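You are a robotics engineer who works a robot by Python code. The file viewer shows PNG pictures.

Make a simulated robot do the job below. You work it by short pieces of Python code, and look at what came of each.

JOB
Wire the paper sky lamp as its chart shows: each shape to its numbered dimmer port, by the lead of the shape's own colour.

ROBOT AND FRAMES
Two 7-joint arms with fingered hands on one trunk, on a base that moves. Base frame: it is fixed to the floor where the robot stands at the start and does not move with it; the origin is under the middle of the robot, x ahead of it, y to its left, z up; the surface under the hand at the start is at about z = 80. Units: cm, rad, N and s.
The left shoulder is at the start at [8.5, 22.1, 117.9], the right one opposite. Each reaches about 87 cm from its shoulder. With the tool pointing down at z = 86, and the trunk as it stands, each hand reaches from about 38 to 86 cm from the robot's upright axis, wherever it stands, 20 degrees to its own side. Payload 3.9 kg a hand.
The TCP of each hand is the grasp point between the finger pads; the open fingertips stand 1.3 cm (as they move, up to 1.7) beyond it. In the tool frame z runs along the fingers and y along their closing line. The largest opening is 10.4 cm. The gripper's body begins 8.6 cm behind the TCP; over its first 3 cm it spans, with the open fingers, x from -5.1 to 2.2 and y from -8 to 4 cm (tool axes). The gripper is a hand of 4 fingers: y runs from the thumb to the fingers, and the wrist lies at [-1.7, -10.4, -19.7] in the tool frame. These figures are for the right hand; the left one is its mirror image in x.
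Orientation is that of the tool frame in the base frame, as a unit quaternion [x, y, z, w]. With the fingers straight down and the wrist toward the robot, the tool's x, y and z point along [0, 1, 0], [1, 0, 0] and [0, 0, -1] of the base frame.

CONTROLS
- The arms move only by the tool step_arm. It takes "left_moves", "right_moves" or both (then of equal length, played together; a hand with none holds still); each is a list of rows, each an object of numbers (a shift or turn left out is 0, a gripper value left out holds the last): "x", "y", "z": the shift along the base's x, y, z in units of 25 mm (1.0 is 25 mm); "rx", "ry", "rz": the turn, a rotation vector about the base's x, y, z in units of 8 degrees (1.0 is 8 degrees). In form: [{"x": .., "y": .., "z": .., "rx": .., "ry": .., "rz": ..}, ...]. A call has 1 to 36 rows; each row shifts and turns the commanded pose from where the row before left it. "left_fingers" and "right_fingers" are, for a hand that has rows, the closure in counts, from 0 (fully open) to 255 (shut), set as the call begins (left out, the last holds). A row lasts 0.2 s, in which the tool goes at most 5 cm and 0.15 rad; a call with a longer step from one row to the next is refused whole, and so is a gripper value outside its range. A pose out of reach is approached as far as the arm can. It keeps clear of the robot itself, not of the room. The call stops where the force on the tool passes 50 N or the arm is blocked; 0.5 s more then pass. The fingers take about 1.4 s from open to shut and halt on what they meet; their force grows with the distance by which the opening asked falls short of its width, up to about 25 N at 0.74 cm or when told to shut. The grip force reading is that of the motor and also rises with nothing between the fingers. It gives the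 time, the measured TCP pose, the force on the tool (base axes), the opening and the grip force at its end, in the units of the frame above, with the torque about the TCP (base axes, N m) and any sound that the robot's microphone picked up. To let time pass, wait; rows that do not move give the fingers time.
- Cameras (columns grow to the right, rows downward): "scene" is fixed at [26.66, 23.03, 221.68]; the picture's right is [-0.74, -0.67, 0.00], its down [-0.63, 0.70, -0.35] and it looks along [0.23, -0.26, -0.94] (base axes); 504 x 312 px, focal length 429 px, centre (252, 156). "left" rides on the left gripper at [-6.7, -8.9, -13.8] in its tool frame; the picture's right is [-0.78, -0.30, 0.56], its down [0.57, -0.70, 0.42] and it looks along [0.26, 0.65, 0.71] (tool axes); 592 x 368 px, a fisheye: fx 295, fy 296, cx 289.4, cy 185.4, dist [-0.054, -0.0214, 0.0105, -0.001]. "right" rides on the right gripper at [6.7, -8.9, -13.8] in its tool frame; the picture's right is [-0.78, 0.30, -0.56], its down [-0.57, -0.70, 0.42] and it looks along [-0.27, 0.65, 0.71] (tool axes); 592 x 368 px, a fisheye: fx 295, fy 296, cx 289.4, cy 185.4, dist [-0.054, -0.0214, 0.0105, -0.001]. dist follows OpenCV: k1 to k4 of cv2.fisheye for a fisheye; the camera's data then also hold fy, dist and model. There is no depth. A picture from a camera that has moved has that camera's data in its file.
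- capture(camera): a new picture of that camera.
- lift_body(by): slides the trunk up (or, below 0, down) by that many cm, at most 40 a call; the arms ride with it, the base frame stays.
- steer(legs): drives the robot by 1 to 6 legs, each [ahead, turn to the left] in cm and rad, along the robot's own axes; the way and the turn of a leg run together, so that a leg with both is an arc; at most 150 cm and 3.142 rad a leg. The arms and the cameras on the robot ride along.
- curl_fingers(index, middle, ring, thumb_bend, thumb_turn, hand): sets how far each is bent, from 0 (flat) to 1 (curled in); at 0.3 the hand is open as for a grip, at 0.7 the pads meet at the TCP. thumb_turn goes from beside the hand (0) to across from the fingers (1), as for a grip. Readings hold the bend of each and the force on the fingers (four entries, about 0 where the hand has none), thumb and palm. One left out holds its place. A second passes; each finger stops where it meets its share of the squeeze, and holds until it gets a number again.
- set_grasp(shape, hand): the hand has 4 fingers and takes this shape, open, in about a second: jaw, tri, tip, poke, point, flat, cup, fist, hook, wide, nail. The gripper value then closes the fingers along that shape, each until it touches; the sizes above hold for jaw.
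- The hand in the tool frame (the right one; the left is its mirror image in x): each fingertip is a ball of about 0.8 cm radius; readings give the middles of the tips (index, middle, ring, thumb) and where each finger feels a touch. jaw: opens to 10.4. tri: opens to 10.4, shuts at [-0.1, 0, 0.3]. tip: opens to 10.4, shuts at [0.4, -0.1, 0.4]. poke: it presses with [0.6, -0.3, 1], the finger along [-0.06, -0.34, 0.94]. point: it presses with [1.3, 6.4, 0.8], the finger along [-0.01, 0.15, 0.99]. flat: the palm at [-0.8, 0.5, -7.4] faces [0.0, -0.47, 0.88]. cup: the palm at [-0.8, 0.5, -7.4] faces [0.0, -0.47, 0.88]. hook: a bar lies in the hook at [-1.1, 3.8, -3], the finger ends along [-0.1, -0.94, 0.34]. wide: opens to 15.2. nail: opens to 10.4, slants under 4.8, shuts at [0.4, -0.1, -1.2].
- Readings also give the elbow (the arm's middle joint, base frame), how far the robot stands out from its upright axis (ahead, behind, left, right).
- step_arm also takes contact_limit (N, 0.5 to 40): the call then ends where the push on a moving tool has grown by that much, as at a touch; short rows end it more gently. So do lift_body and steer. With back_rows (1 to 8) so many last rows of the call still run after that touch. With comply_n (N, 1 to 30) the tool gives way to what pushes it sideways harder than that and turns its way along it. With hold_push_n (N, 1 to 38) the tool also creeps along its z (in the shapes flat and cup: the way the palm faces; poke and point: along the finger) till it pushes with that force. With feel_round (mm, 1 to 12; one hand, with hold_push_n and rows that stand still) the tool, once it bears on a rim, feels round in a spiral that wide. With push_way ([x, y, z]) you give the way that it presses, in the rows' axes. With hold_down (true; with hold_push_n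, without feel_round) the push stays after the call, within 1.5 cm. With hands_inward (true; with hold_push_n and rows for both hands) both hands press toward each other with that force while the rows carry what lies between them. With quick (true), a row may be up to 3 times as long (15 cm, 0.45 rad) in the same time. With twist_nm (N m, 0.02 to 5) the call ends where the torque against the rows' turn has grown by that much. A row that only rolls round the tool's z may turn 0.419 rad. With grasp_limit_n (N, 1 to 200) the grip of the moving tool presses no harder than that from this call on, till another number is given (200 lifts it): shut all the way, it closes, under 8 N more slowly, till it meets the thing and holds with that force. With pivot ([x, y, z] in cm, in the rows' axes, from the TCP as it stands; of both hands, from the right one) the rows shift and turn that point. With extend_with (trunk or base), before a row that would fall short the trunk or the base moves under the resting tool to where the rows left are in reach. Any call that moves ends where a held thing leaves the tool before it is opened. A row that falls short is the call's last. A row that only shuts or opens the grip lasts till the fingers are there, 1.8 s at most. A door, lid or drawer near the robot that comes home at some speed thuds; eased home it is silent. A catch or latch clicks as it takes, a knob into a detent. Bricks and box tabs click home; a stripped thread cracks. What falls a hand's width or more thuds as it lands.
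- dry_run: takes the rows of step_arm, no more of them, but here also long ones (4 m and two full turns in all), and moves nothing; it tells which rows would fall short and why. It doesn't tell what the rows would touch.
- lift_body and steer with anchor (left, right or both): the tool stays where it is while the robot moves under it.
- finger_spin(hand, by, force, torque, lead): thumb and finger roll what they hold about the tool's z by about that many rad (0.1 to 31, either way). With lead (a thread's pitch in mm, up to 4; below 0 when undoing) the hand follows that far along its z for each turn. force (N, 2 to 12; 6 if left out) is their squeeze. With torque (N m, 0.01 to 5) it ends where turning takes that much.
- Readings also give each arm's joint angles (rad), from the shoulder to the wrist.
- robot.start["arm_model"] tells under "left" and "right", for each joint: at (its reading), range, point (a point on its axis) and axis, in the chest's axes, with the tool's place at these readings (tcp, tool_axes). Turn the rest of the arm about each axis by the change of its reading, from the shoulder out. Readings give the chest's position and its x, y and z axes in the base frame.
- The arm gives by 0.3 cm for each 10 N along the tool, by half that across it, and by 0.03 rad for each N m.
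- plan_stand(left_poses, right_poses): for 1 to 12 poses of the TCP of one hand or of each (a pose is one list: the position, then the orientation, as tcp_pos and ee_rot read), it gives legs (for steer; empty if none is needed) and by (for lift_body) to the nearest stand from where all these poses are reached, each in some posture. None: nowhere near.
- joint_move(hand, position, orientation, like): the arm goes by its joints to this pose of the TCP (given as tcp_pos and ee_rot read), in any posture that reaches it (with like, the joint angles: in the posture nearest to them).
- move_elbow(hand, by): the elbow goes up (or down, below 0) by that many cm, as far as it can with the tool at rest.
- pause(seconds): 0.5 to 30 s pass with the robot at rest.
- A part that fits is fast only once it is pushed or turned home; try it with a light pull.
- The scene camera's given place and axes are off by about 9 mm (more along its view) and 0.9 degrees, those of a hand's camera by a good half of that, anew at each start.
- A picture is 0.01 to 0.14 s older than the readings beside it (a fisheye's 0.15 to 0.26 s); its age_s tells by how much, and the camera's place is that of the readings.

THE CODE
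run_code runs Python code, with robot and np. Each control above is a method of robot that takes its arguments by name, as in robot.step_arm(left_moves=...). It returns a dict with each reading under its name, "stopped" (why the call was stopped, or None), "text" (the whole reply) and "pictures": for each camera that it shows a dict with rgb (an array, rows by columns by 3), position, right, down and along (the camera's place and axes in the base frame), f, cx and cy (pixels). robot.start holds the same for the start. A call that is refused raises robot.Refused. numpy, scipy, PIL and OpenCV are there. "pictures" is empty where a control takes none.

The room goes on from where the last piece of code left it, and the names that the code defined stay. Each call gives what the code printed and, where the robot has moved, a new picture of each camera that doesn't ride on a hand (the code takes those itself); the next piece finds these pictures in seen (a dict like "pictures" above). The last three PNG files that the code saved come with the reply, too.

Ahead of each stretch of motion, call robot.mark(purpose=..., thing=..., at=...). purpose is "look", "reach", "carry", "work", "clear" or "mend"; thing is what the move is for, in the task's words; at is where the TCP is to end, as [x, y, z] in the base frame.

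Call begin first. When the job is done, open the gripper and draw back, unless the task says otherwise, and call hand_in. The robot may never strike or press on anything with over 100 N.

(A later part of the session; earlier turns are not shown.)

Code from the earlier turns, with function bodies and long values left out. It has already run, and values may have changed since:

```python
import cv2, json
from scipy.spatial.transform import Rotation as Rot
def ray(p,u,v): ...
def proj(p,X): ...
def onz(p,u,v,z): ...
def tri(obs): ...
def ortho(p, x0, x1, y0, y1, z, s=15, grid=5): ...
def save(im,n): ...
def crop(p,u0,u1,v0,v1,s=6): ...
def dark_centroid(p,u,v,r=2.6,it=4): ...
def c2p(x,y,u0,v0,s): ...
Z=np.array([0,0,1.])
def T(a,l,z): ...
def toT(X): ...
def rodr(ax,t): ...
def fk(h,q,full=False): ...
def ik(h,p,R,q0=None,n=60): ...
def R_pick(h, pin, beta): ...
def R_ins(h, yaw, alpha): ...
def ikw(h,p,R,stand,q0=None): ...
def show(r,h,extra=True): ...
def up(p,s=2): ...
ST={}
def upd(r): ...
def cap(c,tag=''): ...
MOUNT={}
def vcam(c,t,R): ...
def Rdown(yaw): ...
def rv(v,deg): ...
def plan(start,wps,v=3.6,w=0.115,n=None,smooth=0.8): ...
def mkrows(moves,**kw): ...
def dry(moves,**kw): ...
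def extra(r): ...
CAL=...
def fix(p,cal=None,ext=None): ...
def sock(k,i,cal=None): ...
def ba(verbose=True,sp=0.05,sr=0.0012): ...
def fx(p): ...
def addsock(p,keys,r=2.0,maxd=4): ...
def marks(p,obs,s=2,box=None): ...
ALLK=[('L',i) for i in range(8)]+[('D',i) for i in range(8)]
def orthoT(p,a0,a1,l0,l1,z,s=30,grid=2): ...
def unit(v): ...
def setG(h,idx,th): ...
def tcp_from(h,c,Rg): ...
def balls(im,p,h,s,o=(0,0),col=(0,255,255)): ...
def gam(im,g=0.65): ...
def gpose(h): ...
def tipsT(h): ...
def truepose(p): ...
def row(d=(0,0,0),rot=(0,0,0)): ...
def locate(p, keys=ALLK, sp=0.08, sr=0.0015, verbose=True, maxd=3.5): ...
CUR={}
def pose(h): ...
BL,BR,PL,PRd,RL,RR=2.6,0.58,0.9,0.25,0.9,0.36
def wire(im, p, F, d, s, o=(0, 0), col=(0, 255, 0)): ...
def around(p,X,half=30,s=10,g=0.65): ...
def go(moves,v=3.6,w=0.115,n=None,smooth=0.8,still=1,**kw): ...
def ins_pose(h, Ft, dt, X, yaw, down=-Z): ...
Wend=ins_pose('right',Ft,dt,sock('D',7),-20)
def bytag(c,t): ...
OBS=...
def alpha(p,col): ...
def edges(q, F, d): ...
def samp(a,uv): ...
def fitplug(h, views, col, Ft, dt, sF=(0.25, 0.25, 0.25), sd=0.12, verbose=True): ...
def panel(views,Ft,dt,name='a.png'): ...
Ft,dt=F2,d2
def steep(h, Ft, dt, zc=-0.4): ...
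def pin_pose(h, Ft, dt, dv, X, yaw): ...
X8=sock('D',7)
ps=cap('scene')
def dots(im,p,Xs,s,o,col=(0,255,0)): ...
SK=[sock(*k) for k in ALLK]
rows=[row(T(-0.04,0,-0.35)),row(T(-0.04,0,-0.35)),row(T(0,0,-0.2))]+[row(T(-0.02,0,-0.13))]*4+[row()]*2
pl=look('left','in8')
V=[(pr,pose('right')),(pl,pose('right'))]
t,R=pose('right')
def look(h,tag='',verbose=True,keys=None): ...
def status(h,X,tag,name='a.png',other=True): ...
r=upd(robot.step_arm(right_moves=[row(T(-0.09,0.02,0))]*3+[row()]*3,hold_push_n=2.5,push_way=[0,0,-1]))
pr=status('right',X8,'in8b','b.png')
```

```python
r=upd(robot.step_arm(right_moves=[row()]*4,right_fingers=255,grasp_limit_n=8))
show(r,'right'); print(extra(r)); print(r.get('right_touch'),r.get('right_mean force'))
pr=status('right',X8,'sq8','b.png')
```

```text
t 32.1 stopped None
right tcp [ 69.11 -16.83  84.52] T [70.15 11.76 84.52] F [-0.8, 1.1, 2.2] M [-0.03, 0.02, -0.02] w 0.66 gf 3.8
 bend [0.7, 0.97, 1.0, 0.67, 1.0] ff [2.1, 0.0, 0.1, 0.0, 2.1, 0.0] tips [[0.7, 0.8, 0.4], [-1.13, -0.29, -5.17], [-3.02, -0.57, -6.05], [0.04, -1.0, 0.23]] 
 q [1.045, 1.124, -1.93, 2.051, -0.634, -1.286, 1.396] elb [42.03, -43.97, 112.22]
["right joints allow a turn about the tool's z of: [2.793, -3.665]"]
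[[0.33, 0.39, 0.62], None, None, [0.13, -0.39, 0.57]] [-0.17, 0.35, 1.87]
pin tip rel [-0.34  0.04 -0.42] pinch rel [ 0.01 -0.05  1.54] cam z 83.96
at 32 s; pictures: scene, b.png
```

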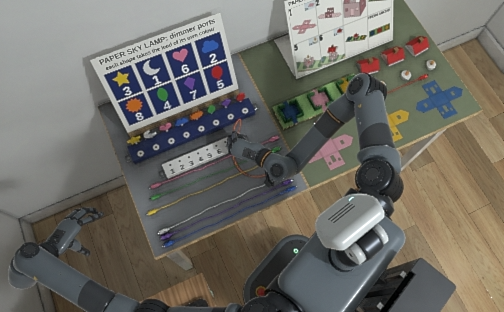

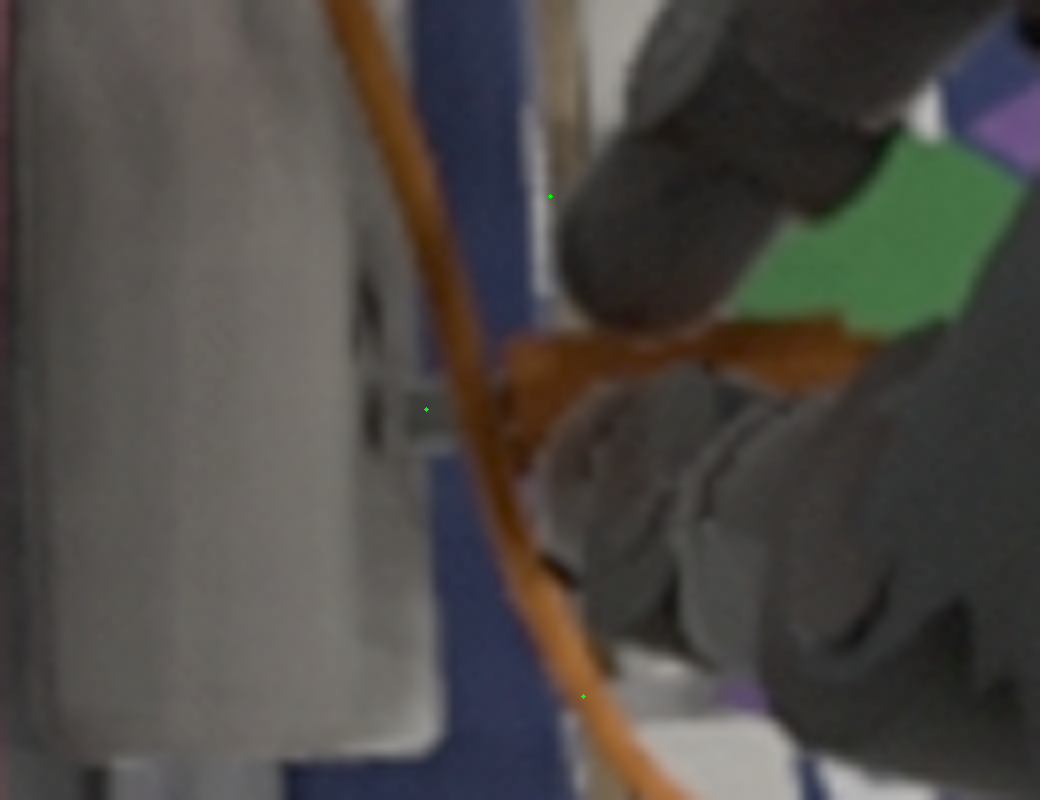

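```python
robot.mark(purpose='look',thing='nail pinch for the plugs',at=np.round(pose('left')[0],1).tolist())
r=upd(robot.set_grasp(shape='nail',hand='left')); show(r,'left')
r=upd(robot.step_arm(left_moves=[row()]*2,left_fingers=222)); show(r,'left')
print(r['right_finger forces'],r['right_gripper_width'])
pl=look('left','nail')
save(balls(gam(crop(pl,170,350,130,330,5),0.55).copy(),pl,'left',5,(170,130)),'a.png')
ph=bytag('right','down'); save(gam(crop(ph,242,422,130,330,5),0.55)[:,::-1].copy(),'b.png')
```

```text
t 33.0 stopped None
left tcp [77.88 36.43 91.71] T [57.23 64.17 91.71] F [-0.1, 0.4, -0.4] M [0.01, 0.0, -0.01] w 9.8 gf 0.1
 bend [0.32, 0.92, 0.93, 0.3, 0.98] ff [0.0, 0.0, 0.0, 0.1, 0.0, 0.0] tips [[-1.14, 5.81, 0.3], [1.04, -0.33, -4.39], [2.98, -0.78, -5.07], [-0.04, -6.03, 0.07]] 
 q [0.843, 0.836, -0.166, 0.826, 1.709, -1.674, -1.056] elb [44.47, 40.05, 108.02]
t 34.6 stopped stopped in row 1 (right hand): the held thing left the tool; the commanded pose is now the measured one
left tcp [77.9  36.42 91.7 ] T [57.25 64.17 91.7 ] F [-0.3, 1.0, 0.2] M [0.01, -0.02, 0.0] w 1.99 gf 3.3
 bend [0.73, 0.93, 0.95, 0.5, 1.0] ff [0.0, 0.1, 0.0, 0.0, 0.1, 0.0] tips [[-0.81, 1.33, -1.18], [1.04, -0.33, -4.67], [3.01, -0.75, -5.36], [0.04, -1.74, -1.34]] 
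 q [0.843, 0.836, -0.166, 0.826, 1.709, -1.674, -1.056] elb [44.47, 40.05, 108.02]
[0.1, 0.1, 0.0, 0.0, 0.0, 0.0] 0.0
located left ['L0', 'L1', 'D0', 'D1', 'D2', 'D3', 'D4'] max 0.14 [ 0.006 -0.001  0.02  -0.001  0.     0.001]
at 35 s; pictures: scene, a.png, b.png
```

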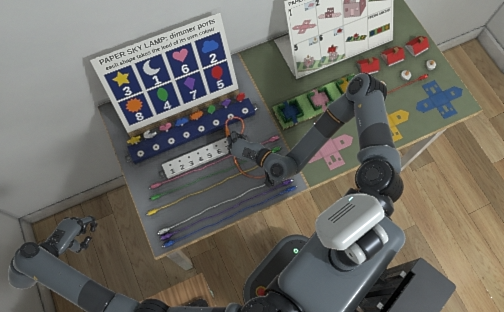

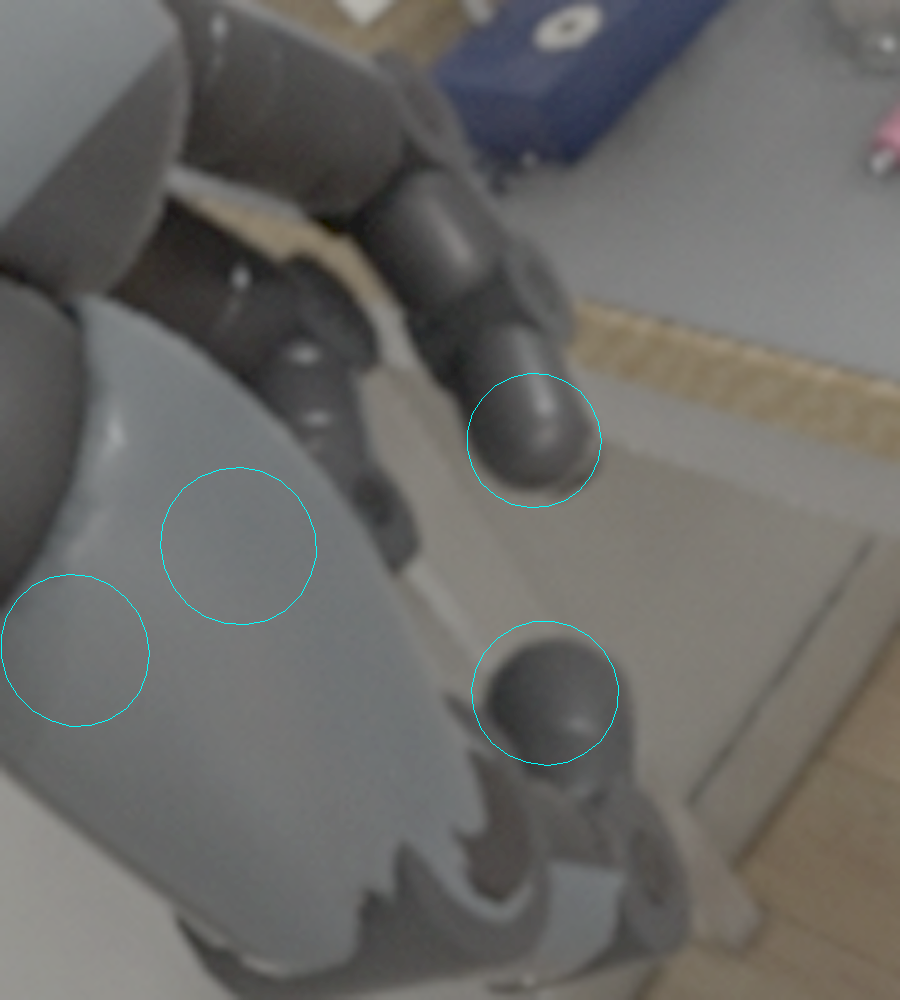

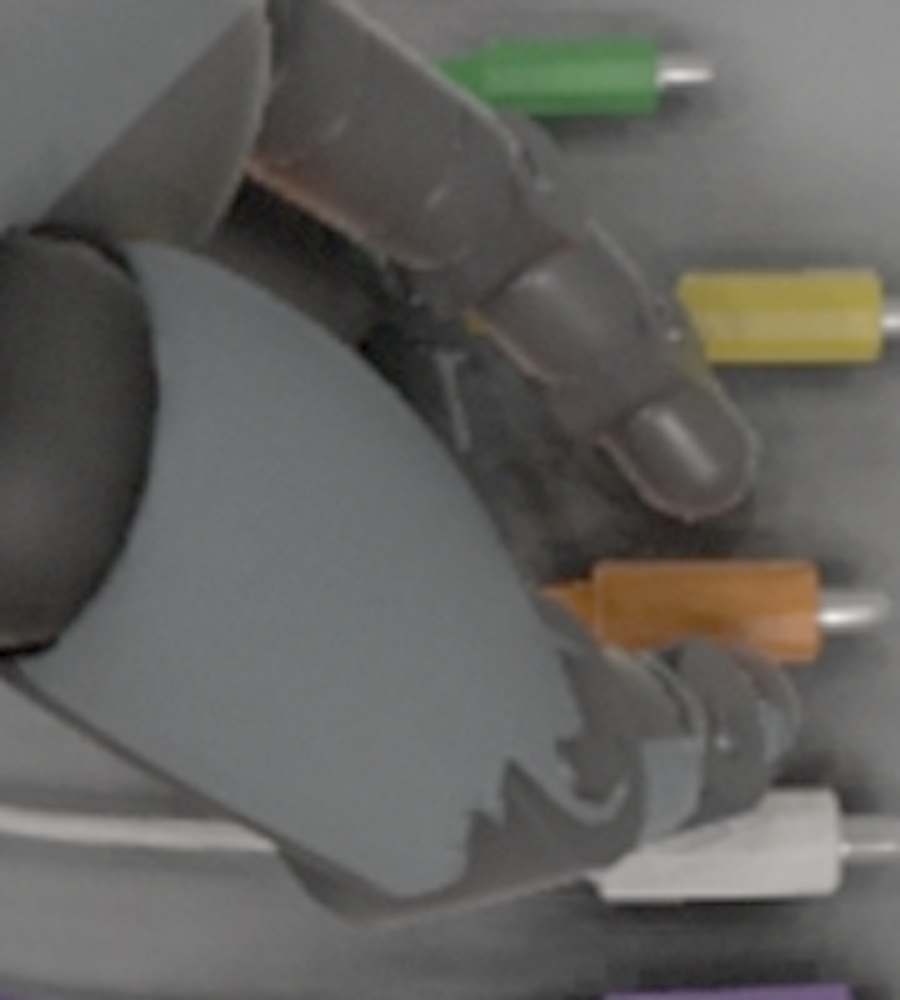

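```python
print(r['text'])
pr=look('right','lost'); ps=cap('scene')
save(gam(up(pr)),'a.png'); save(gam(crop(ps,200,300,105,200,11),0.8),'b.png'); save(gam(crop(pl,360,500,5,95,9),0.7),'c.png')
```

```text
time_s: 34.6
left_tcp_pos: [77.9, 36.42, 91.7]
left_ee_rot: [0.955, 0.229, -0.115, 0.15]
left_wrist_force: [-0.3, 1.0, 0.2]
left_mean force: [-0.17, -0.01, -0.01]
left_wrist_torque: [0.01, -0.02, 0.0]
left_gripper_width: 1.99
left_grip_force: 3.3
left_shape: nail
left_bend: [0.73, 0.93, 0.95, 0.5, 1.0]
left_finger forces: [0.0, 0.1, 0.0, 0.0, 0.1, 0.0]
left_fingertips: [[-0.81, 1.33, -1.18], [1.04, -0.33, -4.67], [3.01, -0.75, -5.36], [0.04, -1.74, -1.34]]
left_joint angles: [0.843, 0.836, -0.166, 0.826, 1.709, -1.674, -1.056]
left_elbow: [44.47, 40.05, 108.02]
right_tcp_pos: [69.05, -16.84, 84.65]
right_ee_rot: [0.419, 0.775, -0.02, 0.473]
right_wrist_force: [0.0, -0.3, 0.5]
right_mean force: [-0.04, 0.23, 0.94]
right_wrist_torque: [-0.07, 0.02, 0.01]
right_gripper_width: 0.0
right_grip_force: 4.7
right_shape: tip
right_bend: [0.69, 0.93, 0.95, 0.7, 1.0]
right_finger forces: [0.1, 0.1, 0.0, 0.0, 0.0, 0.0]
right_fingertips: [[0.64, 0.52, 0.44], [-1.08, -0.45, -4.55], [-2.98, -0.71, -5.46], [-0.06, -0.75, 0.34]]
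right_joint angles: [1.045, 1.122, -1.93, 2.051, -0.634, -1.286, 1.396]
right_elbow: [41.83, -44.02, 112.38]
left joints allow a turn about the tool's z of: [0.175, -3.316]
trunk travel left (down, up): [-62.2, 31.8]
robot x, y, heading: [15.39, -0.3, -0.007]
stands out: [69.8, 23.5, 57.9, 51.8]
chest position: [15.14, -0.02, 116.89]
chest axes: [[1.0, -0.002, -0.0002], [0.002, 1.0, 0.0], [0.0002, 0.0, 1.0]]
stopped in row 1 (right hand): the held thing left the tool; the commanded pose is now the measured one
at 35 s; pictures: a.png, b.png, c.png
```

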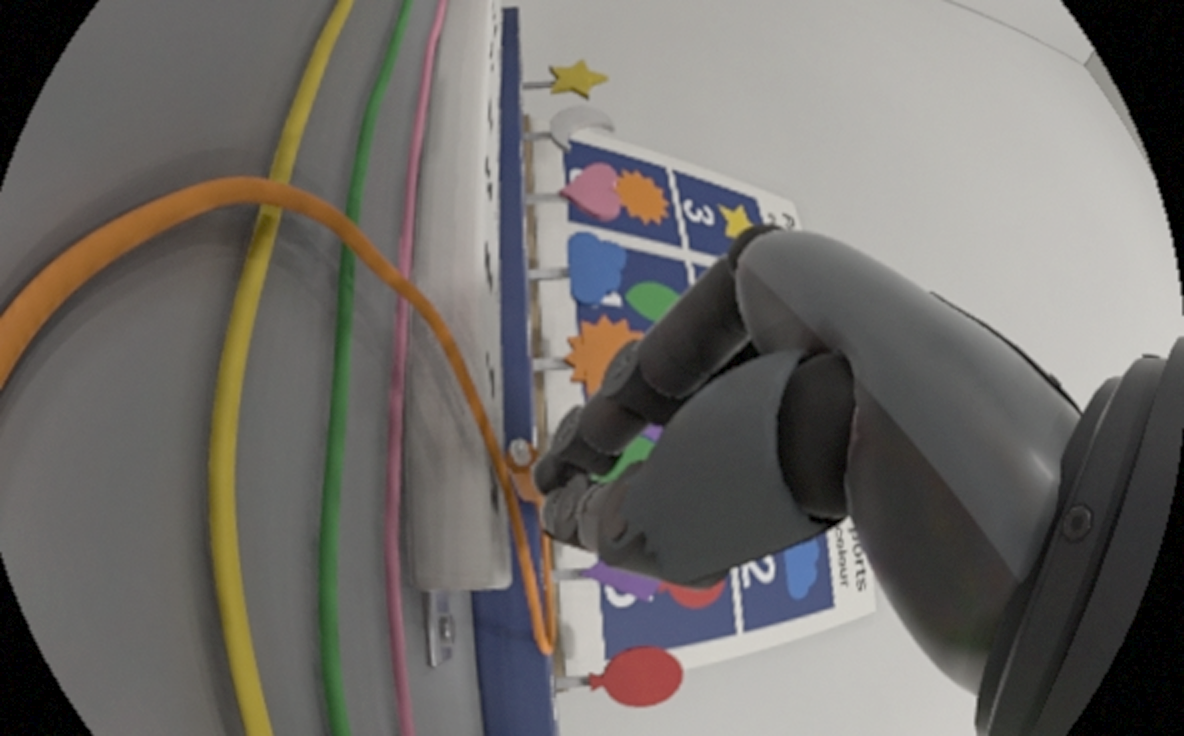

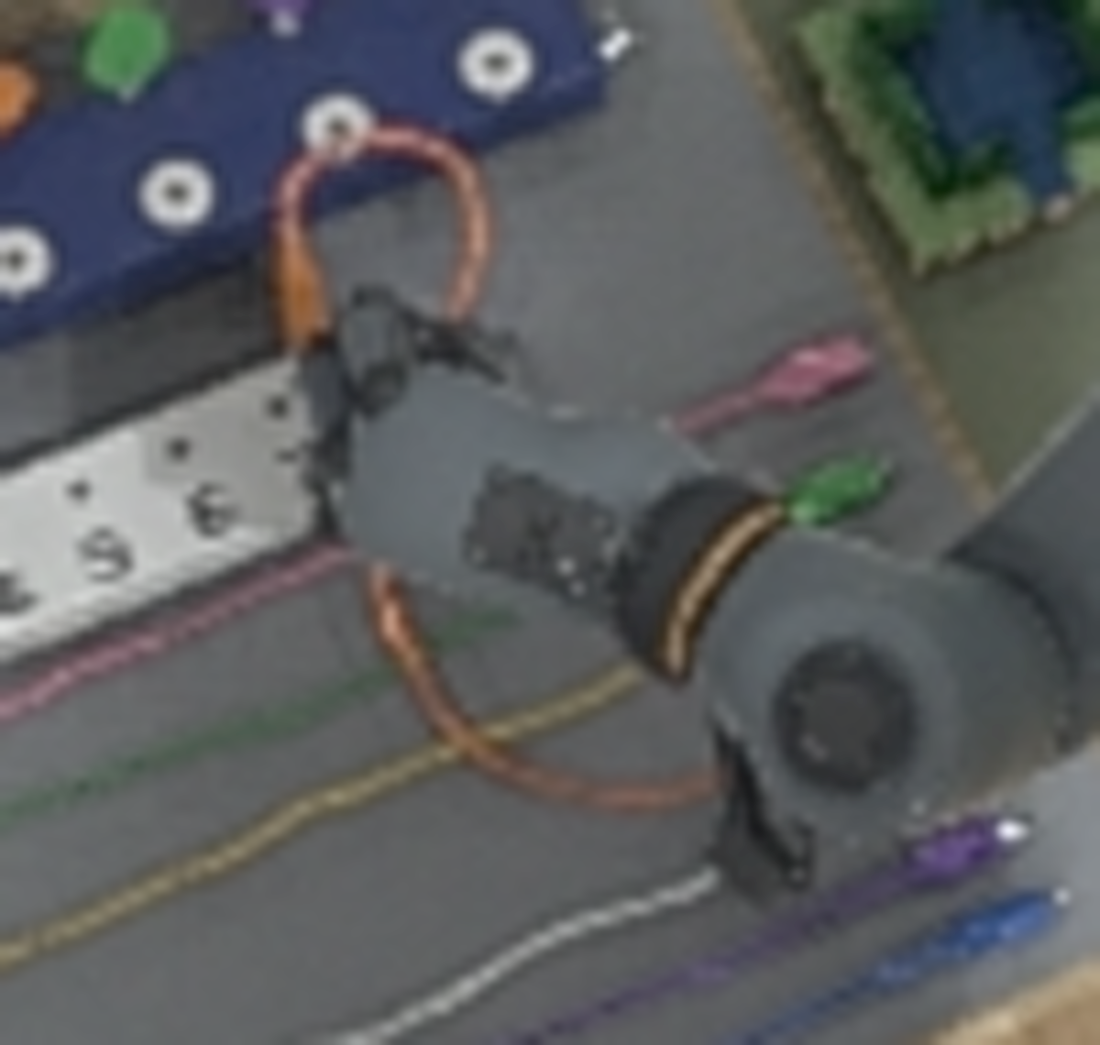

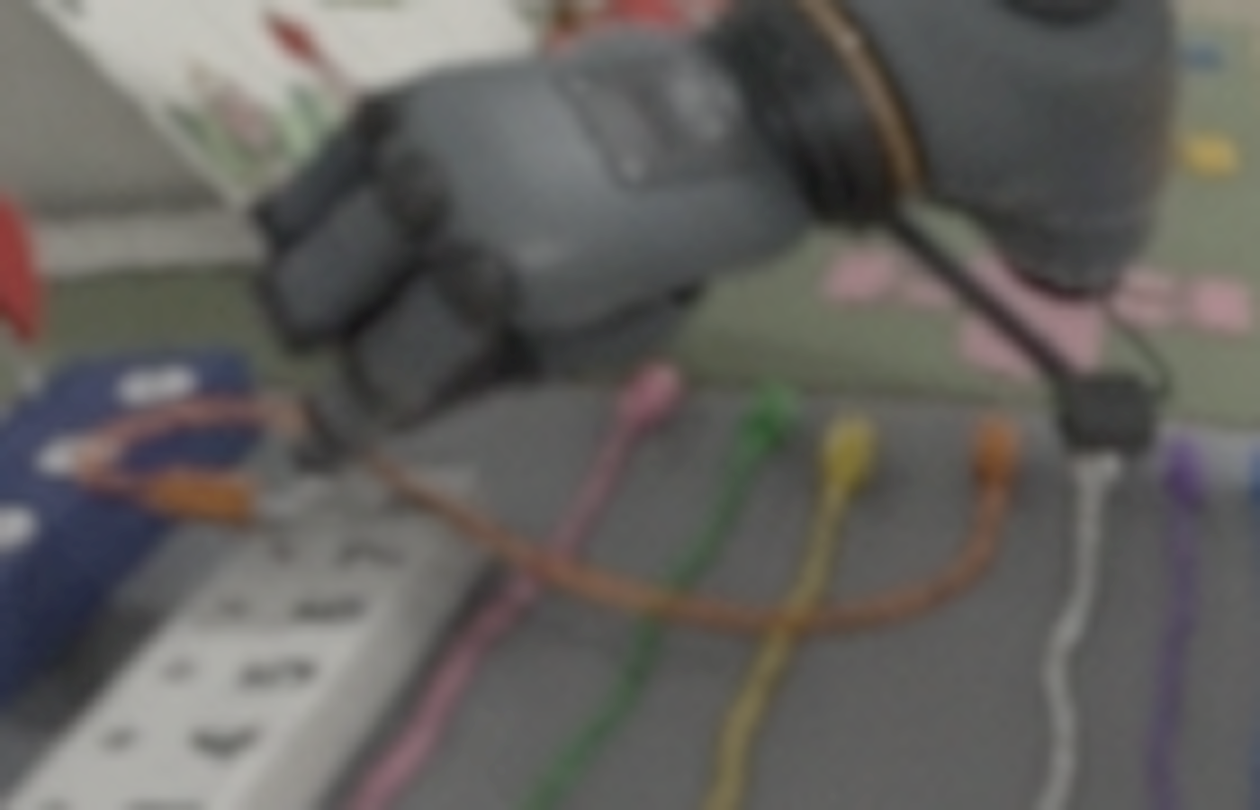

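```python
Xo,e=tri([(fx(pl),360+205/9,5+495/9),(fx(ps),200+303/11,105+290/11)]); print(toT(Xo).round(2),e)
robot.mark(purpose='mend',thing='plug of the orange lead',at=Xo.round(1).tolist())
t,R=pose('right')
Rg=R_ins('right',0,3)
Hh=tcp_from('right',Xo+T(-1.5,0,6.5),Rg)
W=(t+T(-1.5,0,3.5),Rot.from_matrix([R,Hh[1]]).mean(weights=[.8,.2]).as_matrix())
dry({'right':[W,Hh]})
r=go({'right':[W,Hh]},v=2,w=0.11,still=2,right_fingers=190,grasp_limit_n=200)
show(r,'right')
pr=look('right','o2'); pl=look('left','o2'); ps=cap('scene')
save(gam(up(pr)),'a.png'); save(gam(crop(pl,350,470,5,95,9),0.7),'c.png')
```

```text
[73.62 12.52 83.01] [0.38018319298224473, 0.24456103594920076]
every row is in reach
right fingertips at the last pose, as now bent (base frame): [[71.2, -16.5, 89.4], [71.8, -18.2, 94.9], [73.1, -19.6, 95.8], [71.4, -17.6, 89.5]]
right rows 13 err [ 0.18 -0.17  0.07] rot 0.008 w 2.4 ff [0.0, 0.1, 0.1, 0.0, 0.0, 0.0] F [-0.1, -0.1, 0.4]
t 38.0 stopped None
right tcp [ 71.62 -17.29  89.93] T [72.64 12.33 89.93] F [-0.1, -0.1, 0.4] M [0.04, -0.04, -0.01] w 2.4 gf 0.1
 bend [0.6, 0.93, 0.95, 0.6, 1.0] ff [0.0, 0.1, 0.1, 0.0, 0.0, 0.0] tips [[0.89, 2.01, 0.49], [-1.18, -0.37, -4.52], [-2.98, -0.71, -5.46], [0.03, -2.14, 0.28]] 
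 q [2.011, 1.21, -2.517, 2.035, 1.005, 0.01, 0.733] elb [42.17, -40.6, 132.01]
located right ['L0', 'L1', 'L2', 'L6', 'D0', 'D1', 'D2', 'D3', 'D4', 'D5', 'D6', 'D7'] max 0.28 [-0.216 -0.334  0.012  0.     0.001  0.   ]
located left ['L0', 'L1', 'D0', 'D1', 'D2', 'D3', 'D4', 'D5'] max 0.22 [-0.001  0.047  0.014 -0.001  0.     0.001]
at 38 s; pictures: scene, a.png, c.png
```

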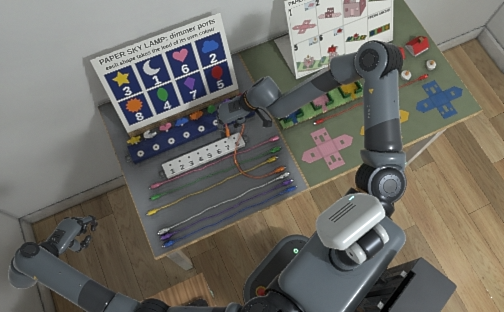

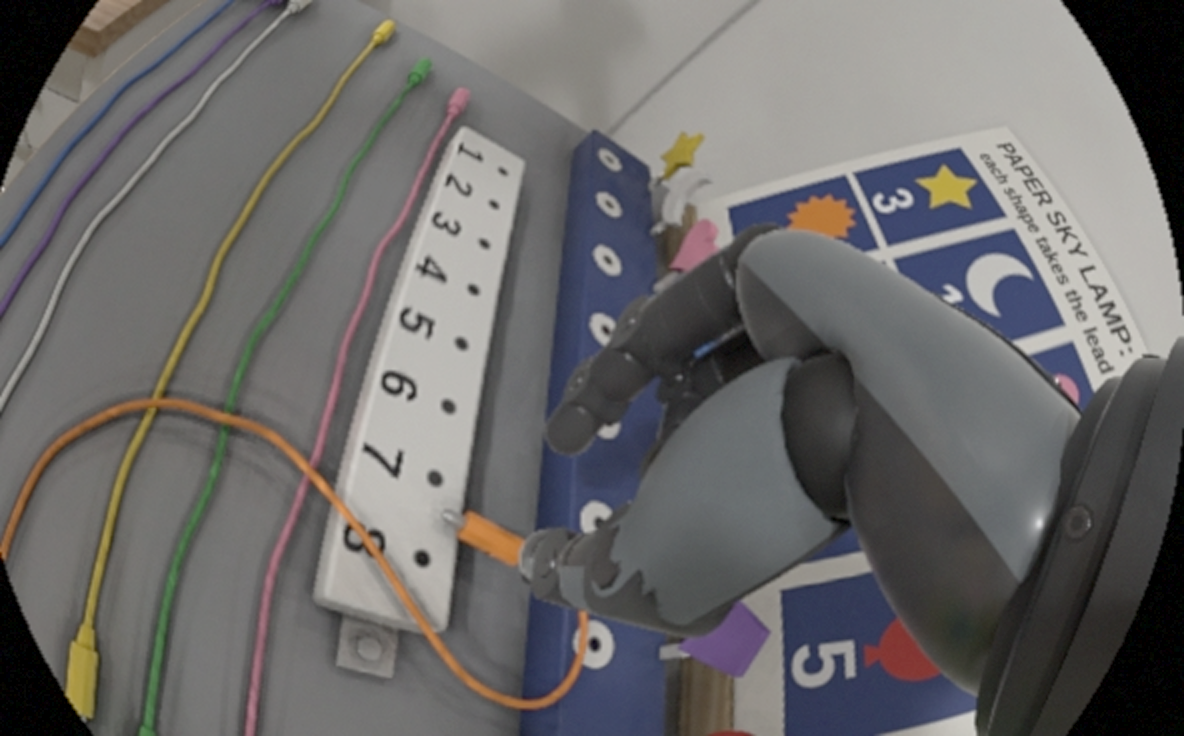

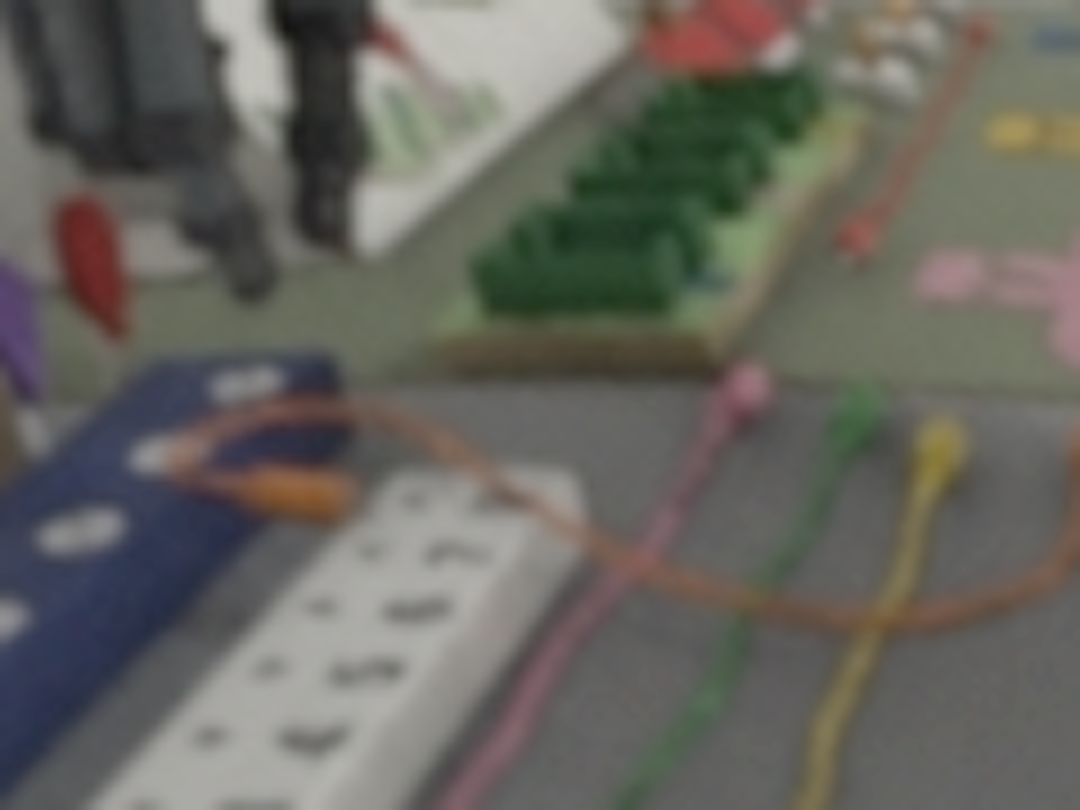

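```python
OBS+=[o for o in pr['ob']]
res=ba(sp=0.08,sr=0.0015)
SK=[sock(*k) for k in ALLK]
CUR.clear(); pr=look('right','o2'); pl=look('left','o2')
I=(np.zeros(3),np.eye(3))
F0,e=tri([(fx(pr),463/2,527/2),(fx(pl),350+345/9,5+500/9)]); print(toT(F0),e)
d0=unit(T(-0.97,0.15,-0.15))
V=[(pr,I),(pl,I)]
Fo,do=fitplug('right',V,'orange',F0,d0,sF=(.3,.3,.3),sd=0.2); print(toT(Fo).round(2),toT(do).round(3),toT(Fo-1.3*do).round(2))
panel(V,Fo,do)
```

```text
left [-0.0386 -0.3978 -0.0429 -0.0054  0.0064  0.0046] +- [0.138 0.141 0.153 0.002 0.003 0.002]
right [ 1.018e-01 -6.640e-02  4.631e-01 -4.000e-04  7.500e-03  2.000e-03] +- [0.072 0.074 0.104 0.002 0.001 0.002]
scene [ 7.6600e-02 -1.1300e-01  1.3248e+00  6.0000e-04  8.8000e-03  5.5000e-03] +- [0.632 0.638 0.418 0.004 0.004 0.003]
L [ 7.88817e+01  2.33578e+01  8.31987e+01 -9.00000e-03  5.59700e+00] +- [0.075 0.071 0.091 0.002 0.013]
D [ 7.10778e+01  2.34254e+01  8.23979e+01 -8.60000e-03  3.39820e+00] +- [0.072 0.07  0.088 0.002 0.008]
   left start 16 rms 0.03 [ 0.054  0.005 -0.008 -0.     0.001 -0.   ]
   right start 16 rms 0.06 [ 0.048 -0.008 -0.063  0.001  0.     0.001]
   scene start 16 rms 0.04 [ 0.001 -0.001  0.013  0.     0.     0.   ]
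   right mid2 7 rms 0.08 [ 0.108 -0.035  0.072  0.     0.001 -0.001]
   left park2 7 rms 0.07 [-0.037 -0.075 -0.004  0.001 -0.001 -0.001]
   right hov 15 rms 0.07 [-0.119  0.003  0.039 -0.001 -0.001 -0.001]
   right down 12 rms 0.05 [-0.061  0.099 -0.03  -0.001 -0.     0.001]
   right closed2 13 rms 0.06 [ 0.072 -0.005  0.043  0.    -0.     0.001]
   right turned 9 rms 0.13 [ 0.014  0.082 -0.047 -0.     0.001 -0.   ]
   left closed2 9 rms 0.09 [-0.018  0.027 -0.007 -0.001  0.     0.001]
   left turned 6 rms 0.06 [ 0.     0.018  0.016 -0.001 -0.     0.   ]
   right o2 12 rms 0.08 [-0.062 -0.167  0.008  0.001 -0.     0.   ]
located right ['L0', 'L1', 'L2', 'L6', 'D0', 'D1', 'D2', 'D3', 'D4', 'D5', 'D6', 'D7'] max 0.22 [-0.072 -0.178  0.005  0.001  0.    -0.   ]
located left ['L0', 'L1', 'D0', 'D1', 'D2', 'D3', 'D4', 'D5'] max 0.19 [-0.009  0.066  0.013 -0.001 -0.     0.001]
[72.23704119 13.04900081 82.92837679] [0.882733794830075, 0.3168780196681663]
fit [ 0.028  0.     0.006 -0.123 -0.073] Ft [ 71.59 -16.4   83.1 ] dt [-0.814  0.58  -0.023] cost -66.4
[72.26 13.14 83.1 ] [-0.977  0.212 -0.023] [73.53 12.86 83.13]
at 38 s; pictures: a.png
```

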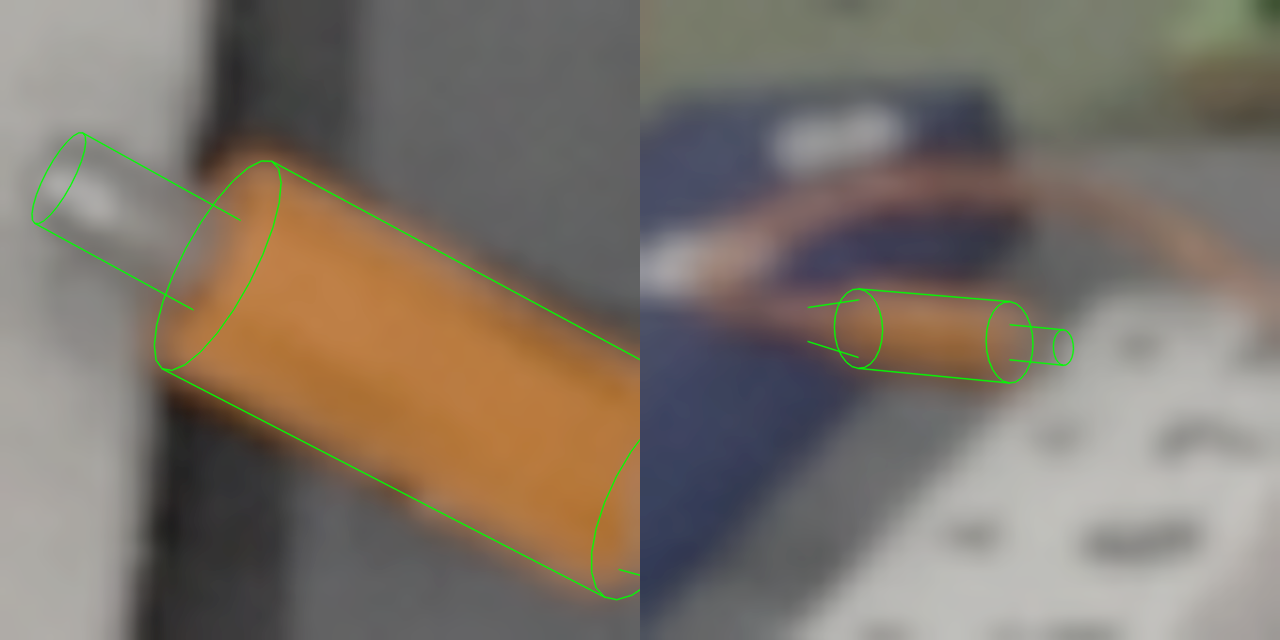

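```python
setG('right',[0.70,1.08,0.42],[-0.05,-1.28,0.28]); setG('left',[-0.70,1.08,0.42],[0.05,-1.28,0.28])
pin=unit(T(-0.977,0.21,0)); Rg=R_pick('right',pin,0)
C=T(73.6,12.85,82.92)
G=tcp_from('right',C,Rg)
dry({'right':[(G[0]+2.5*Z,G[1]),G]},v=1.5)
r=go({'right':[(G[0]+2.5*Z,G[1]),G]},v=1.5,still=2,contact_limit=4)
pr=look('right','o3'); pl=look('left','o3'); print(tipsT('right').round(2)); show(r,'right')
a,o,s=around(pr,C,50,8); a=balls(wire(a,pr,Fo,do,s,o),pr,'right',s,o); b,o,s=around(pl,C,25,16); b=balls(wire(b,pl,Fo,do,s,o),pl,'right',s,o)
save(np.concatenate([a,b],1),'a.png')
```

```text
every row is in reach
right fingertips at the last pose, as now bent (base frame): [[74.1, -15.4, 82.8], [73.2, -18.7, 87.6], [74.1, -20.4, 88.4], [71.3, -18.7, 82.7]]
right rows 9 err [0.03 0.17 0.37] rot 0.010 w 2.42 ff [0.1, 0.0, 0.1, 0.0, 0.7, 0.0] F [0.0, 1.2, 1.0]
   >> ["stopped in row 8 (right hand): the force on the tool changed by as much as was asked; the commanded pose now lies on the row's line, as far along as the tool got"]
located right ['L0', 'L1', 'L2', 'L3', 'D0', 'D1', 'D2', 'D3', 'D4', 'D5', 'D6', 'D7'] max 0.21 [-0.043 -0.012 -0.057  0.001  0.001 -0.001]
located left ['L0', 'L1', 'D0', 'D1', 'D2', 'D3', 'D4', 'D5'] max 0.21 [-0.021  0.016  0.039 -0.001 -0.     0.001]
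[[74.06 15.06 83.26]
 [74.68 11.72 88.11]
 [76.08 10.49 88.99]
 [72.76 11.02 83.26]]
t 41.5 stopped stopped in row 8 (right hand): the force on the tool changed by as much as was asked; the commanded pose now lies on the row's line, as far along as the tool got
right tcp [ 73.07 -17.26  83.64] T [73.96 12.93 83.64] F [0.0, 1.2, 1.0] M [-0.08, 0.03, -0.02] w 2.42 gf 0.0
 bend [0.6, 0.93, 0.95, 0.6, 1.0] ff [0.1, 0.0, 0.1, 0.0, 0.7, 0.0] tips [[0.89, 2.01, 0.49], [-1.18, -0.37, -4.52], [-2.98, -0.71, -5.46], [0.03, -2.14, 0.28]] 
 q [1.468, 1.267, -2.023, 1.936, 0.728, -0.232, 0.99] elb [42.48, -44.0, 122.17]
at 41 s; pictures: scene, a.png
```

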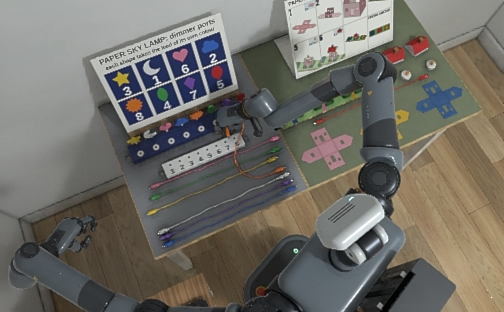

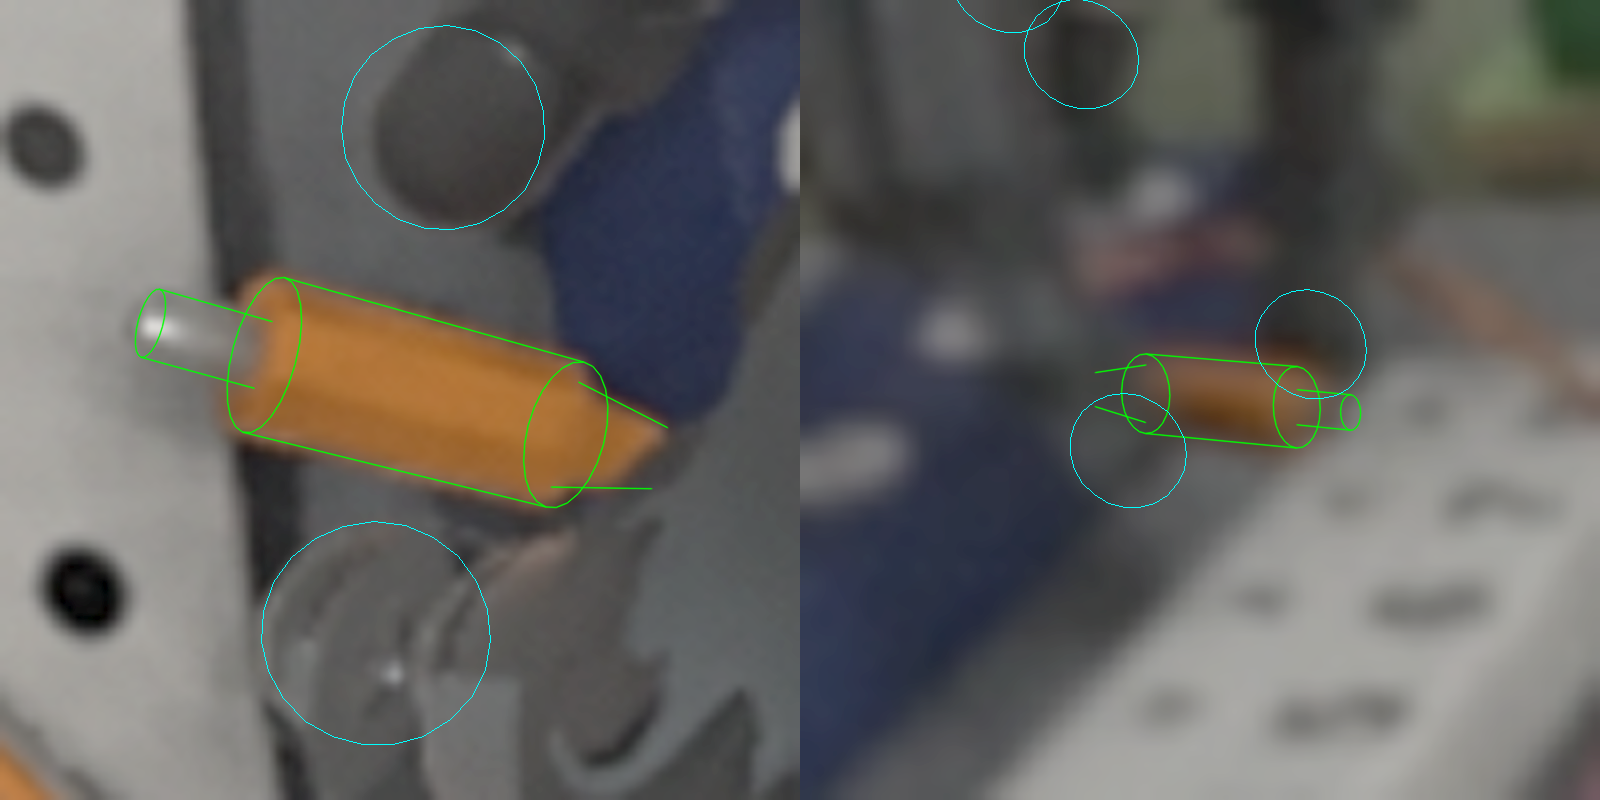

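```python
r=upd(robot.step_arm(right_moves=[row(T(0.3,-0.15,0.0)),row(T(0.05,0,-0.2)),row(T(0,0,-0.15)),row()],contact_limit=4))
print(tipsT('right').round(2),r['right_finger forces'],extra(r))
r=upd(robot.step_arm(right_moves=[row()]*4,right_fingers=255,grasp_limit_n=10))
show(r,'right'); print(extra(r)); print(r.get('right_touch'),r.get('right_mean force'))
pr=look('right','o4'); pl=look('left','o4'); print(tipsT('right').round(2))
a,o,s=around(pr,C,50,8); a=balls(wire(a,pr,Fo,do,s,o),pr,'right',s,o); b,o,s=around(pl,C,25,16); b=balls(wire(b,pl,Fo,do,s,o),pl,'right',s,o)
save(np.concatenate([a,b],1),'a.png')
```

```text
[[74.56 14.83 83.02]
 [75.16 11.49 87.87]
 [76.56 10.26 88.76]
 [73.26 10.79 83.02]] [0.0, 0.0, 0.0, 0.1, 0.1, 0.1] ["right joints allow a turn about the tool's z of: [2.618, -0.349]"]
t 44.8 stopped None
right tcp [ 73.29 -17.7   83.39] T [74.34 12.61 83.39] F [-0.2, -0.8, 0.6] M [0.03, 0.02, 0.02] w 0.5 gf 10.4
 bend [0.69, 1.0, 1.0, 0.66, 1.0] ff [10.3, 0.1, 0.0, 0.0, 10.4, 0.1] tips [[0.74, 0.76, 0.4], [-1.12, -0.41, -5.65], [-3.04, -0.6, -6.25], [-0.21, -1.23, 0.17]] 
 q [1.459, 1.264, -2.023, 1.918, 0.728, -0.22, 0.984] elb [42.45, -43.93, 122.45]
["right joints allow a turn about the tool's z of: [2.618, -0.349]"]
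[[0.6, 0.32, 0.39], None, None, [0.17, -0.69, 0.28]] [0.16, -0.08, 0.06]
located right ['L0', 'L1', 'L2', 'L3', 'L4', 'D0', 'D1', 'D2', 'D3', 'D4', 'D5', 'D6', 'D7'] max 0.15 [-0.034  0.014 -0.113  0.     0.001  0.   ]
located left ['L0', 'L1', 'D0', 'D1', 'D2', 'D3', 'D4', 'D5'] max 0.19 [-0.021  0.004  0.014 -0.001 -0.     0.002]
[[73.96 13.62 82.98]
 [74.98 11.37 88.92]
 [76.55 10.23 89.47]
 [73.8  11.41 83.09]]
at 45 s; pictures: scene, a.png
```

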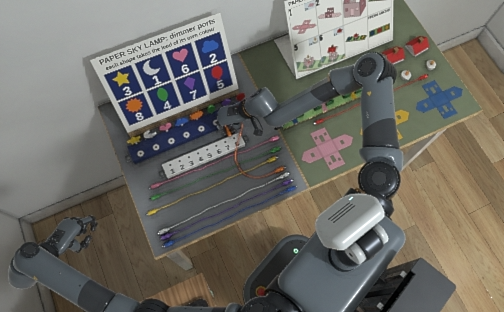

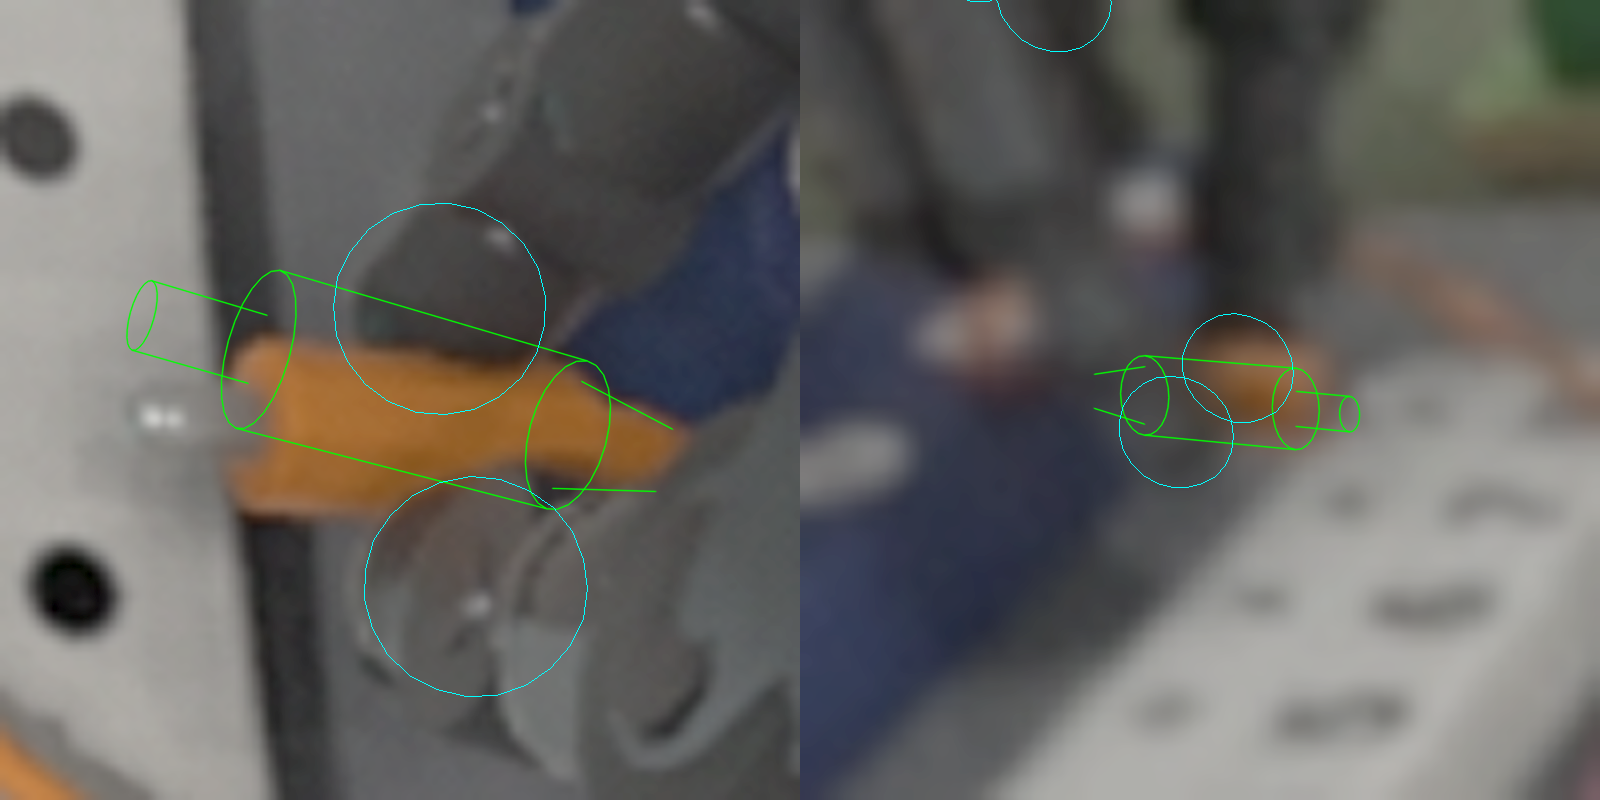

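```python
t,R=pose('right'); tips=np.array(ST['right_fingertips']); cm=(tips[0]+tips[3])/2; e=unit(tips[0]-tips[3])
dt=unit(R.T@T(-0.997,0.05,0)); dt=unit(dt-e*(e@dt)); Ft=cm+1.6*dt
V=[(pr,(t,R)),(pl,(t,R))]
Ft,dt=fitplug('right',V,'orange',Ft,dt,sF=(.15,.15,.15),sd=0.08)
def rel(h):
    tips=np.array(ST[h+'_fingertips']); cm=(tips[0]+tips[3])/2; e=unit(tips[0]-tips[3]); f=np.cross(dt,e); f=unit(f if f[2]>0 else -f)
    v=Ft-cm; s=v@dt; w=v-s*dt
    print('pinch behind front %.2f, axis offset along closing %.2f, outward %.2f, angle to closing %.1f, alpha %.1f'%(s,w@e,w@f,np.degrees(np.arcsin(dt@e)),np.degrees(np.arccos(dt@unit(Z-e*e[2])))))
    return s
rel('right'); print(toT(t+R@Ft).round(2),toT(R@dt).round(3))
panel(V,Ft,dt); save(gam(orthoT(pr,64,80,5,21,CAL['D'][2],50,1)),'b.png')
```

```text
fit [ 0.114 -0.062 -0.136  0.009  0.028] Ft [ 1.81 -1.02  0.16] dt [ 0.89  -0.456  0.01 ] cost -36.7
pinch behind front 1.73, axis offset along closing -0.01, outward -0.14, angle to closing -1.5, alpha 89.3
[72.15 12.59 83.16] [-0.999  0.043 -0.011]
at 45 s; pictures: a.png, b.png
```

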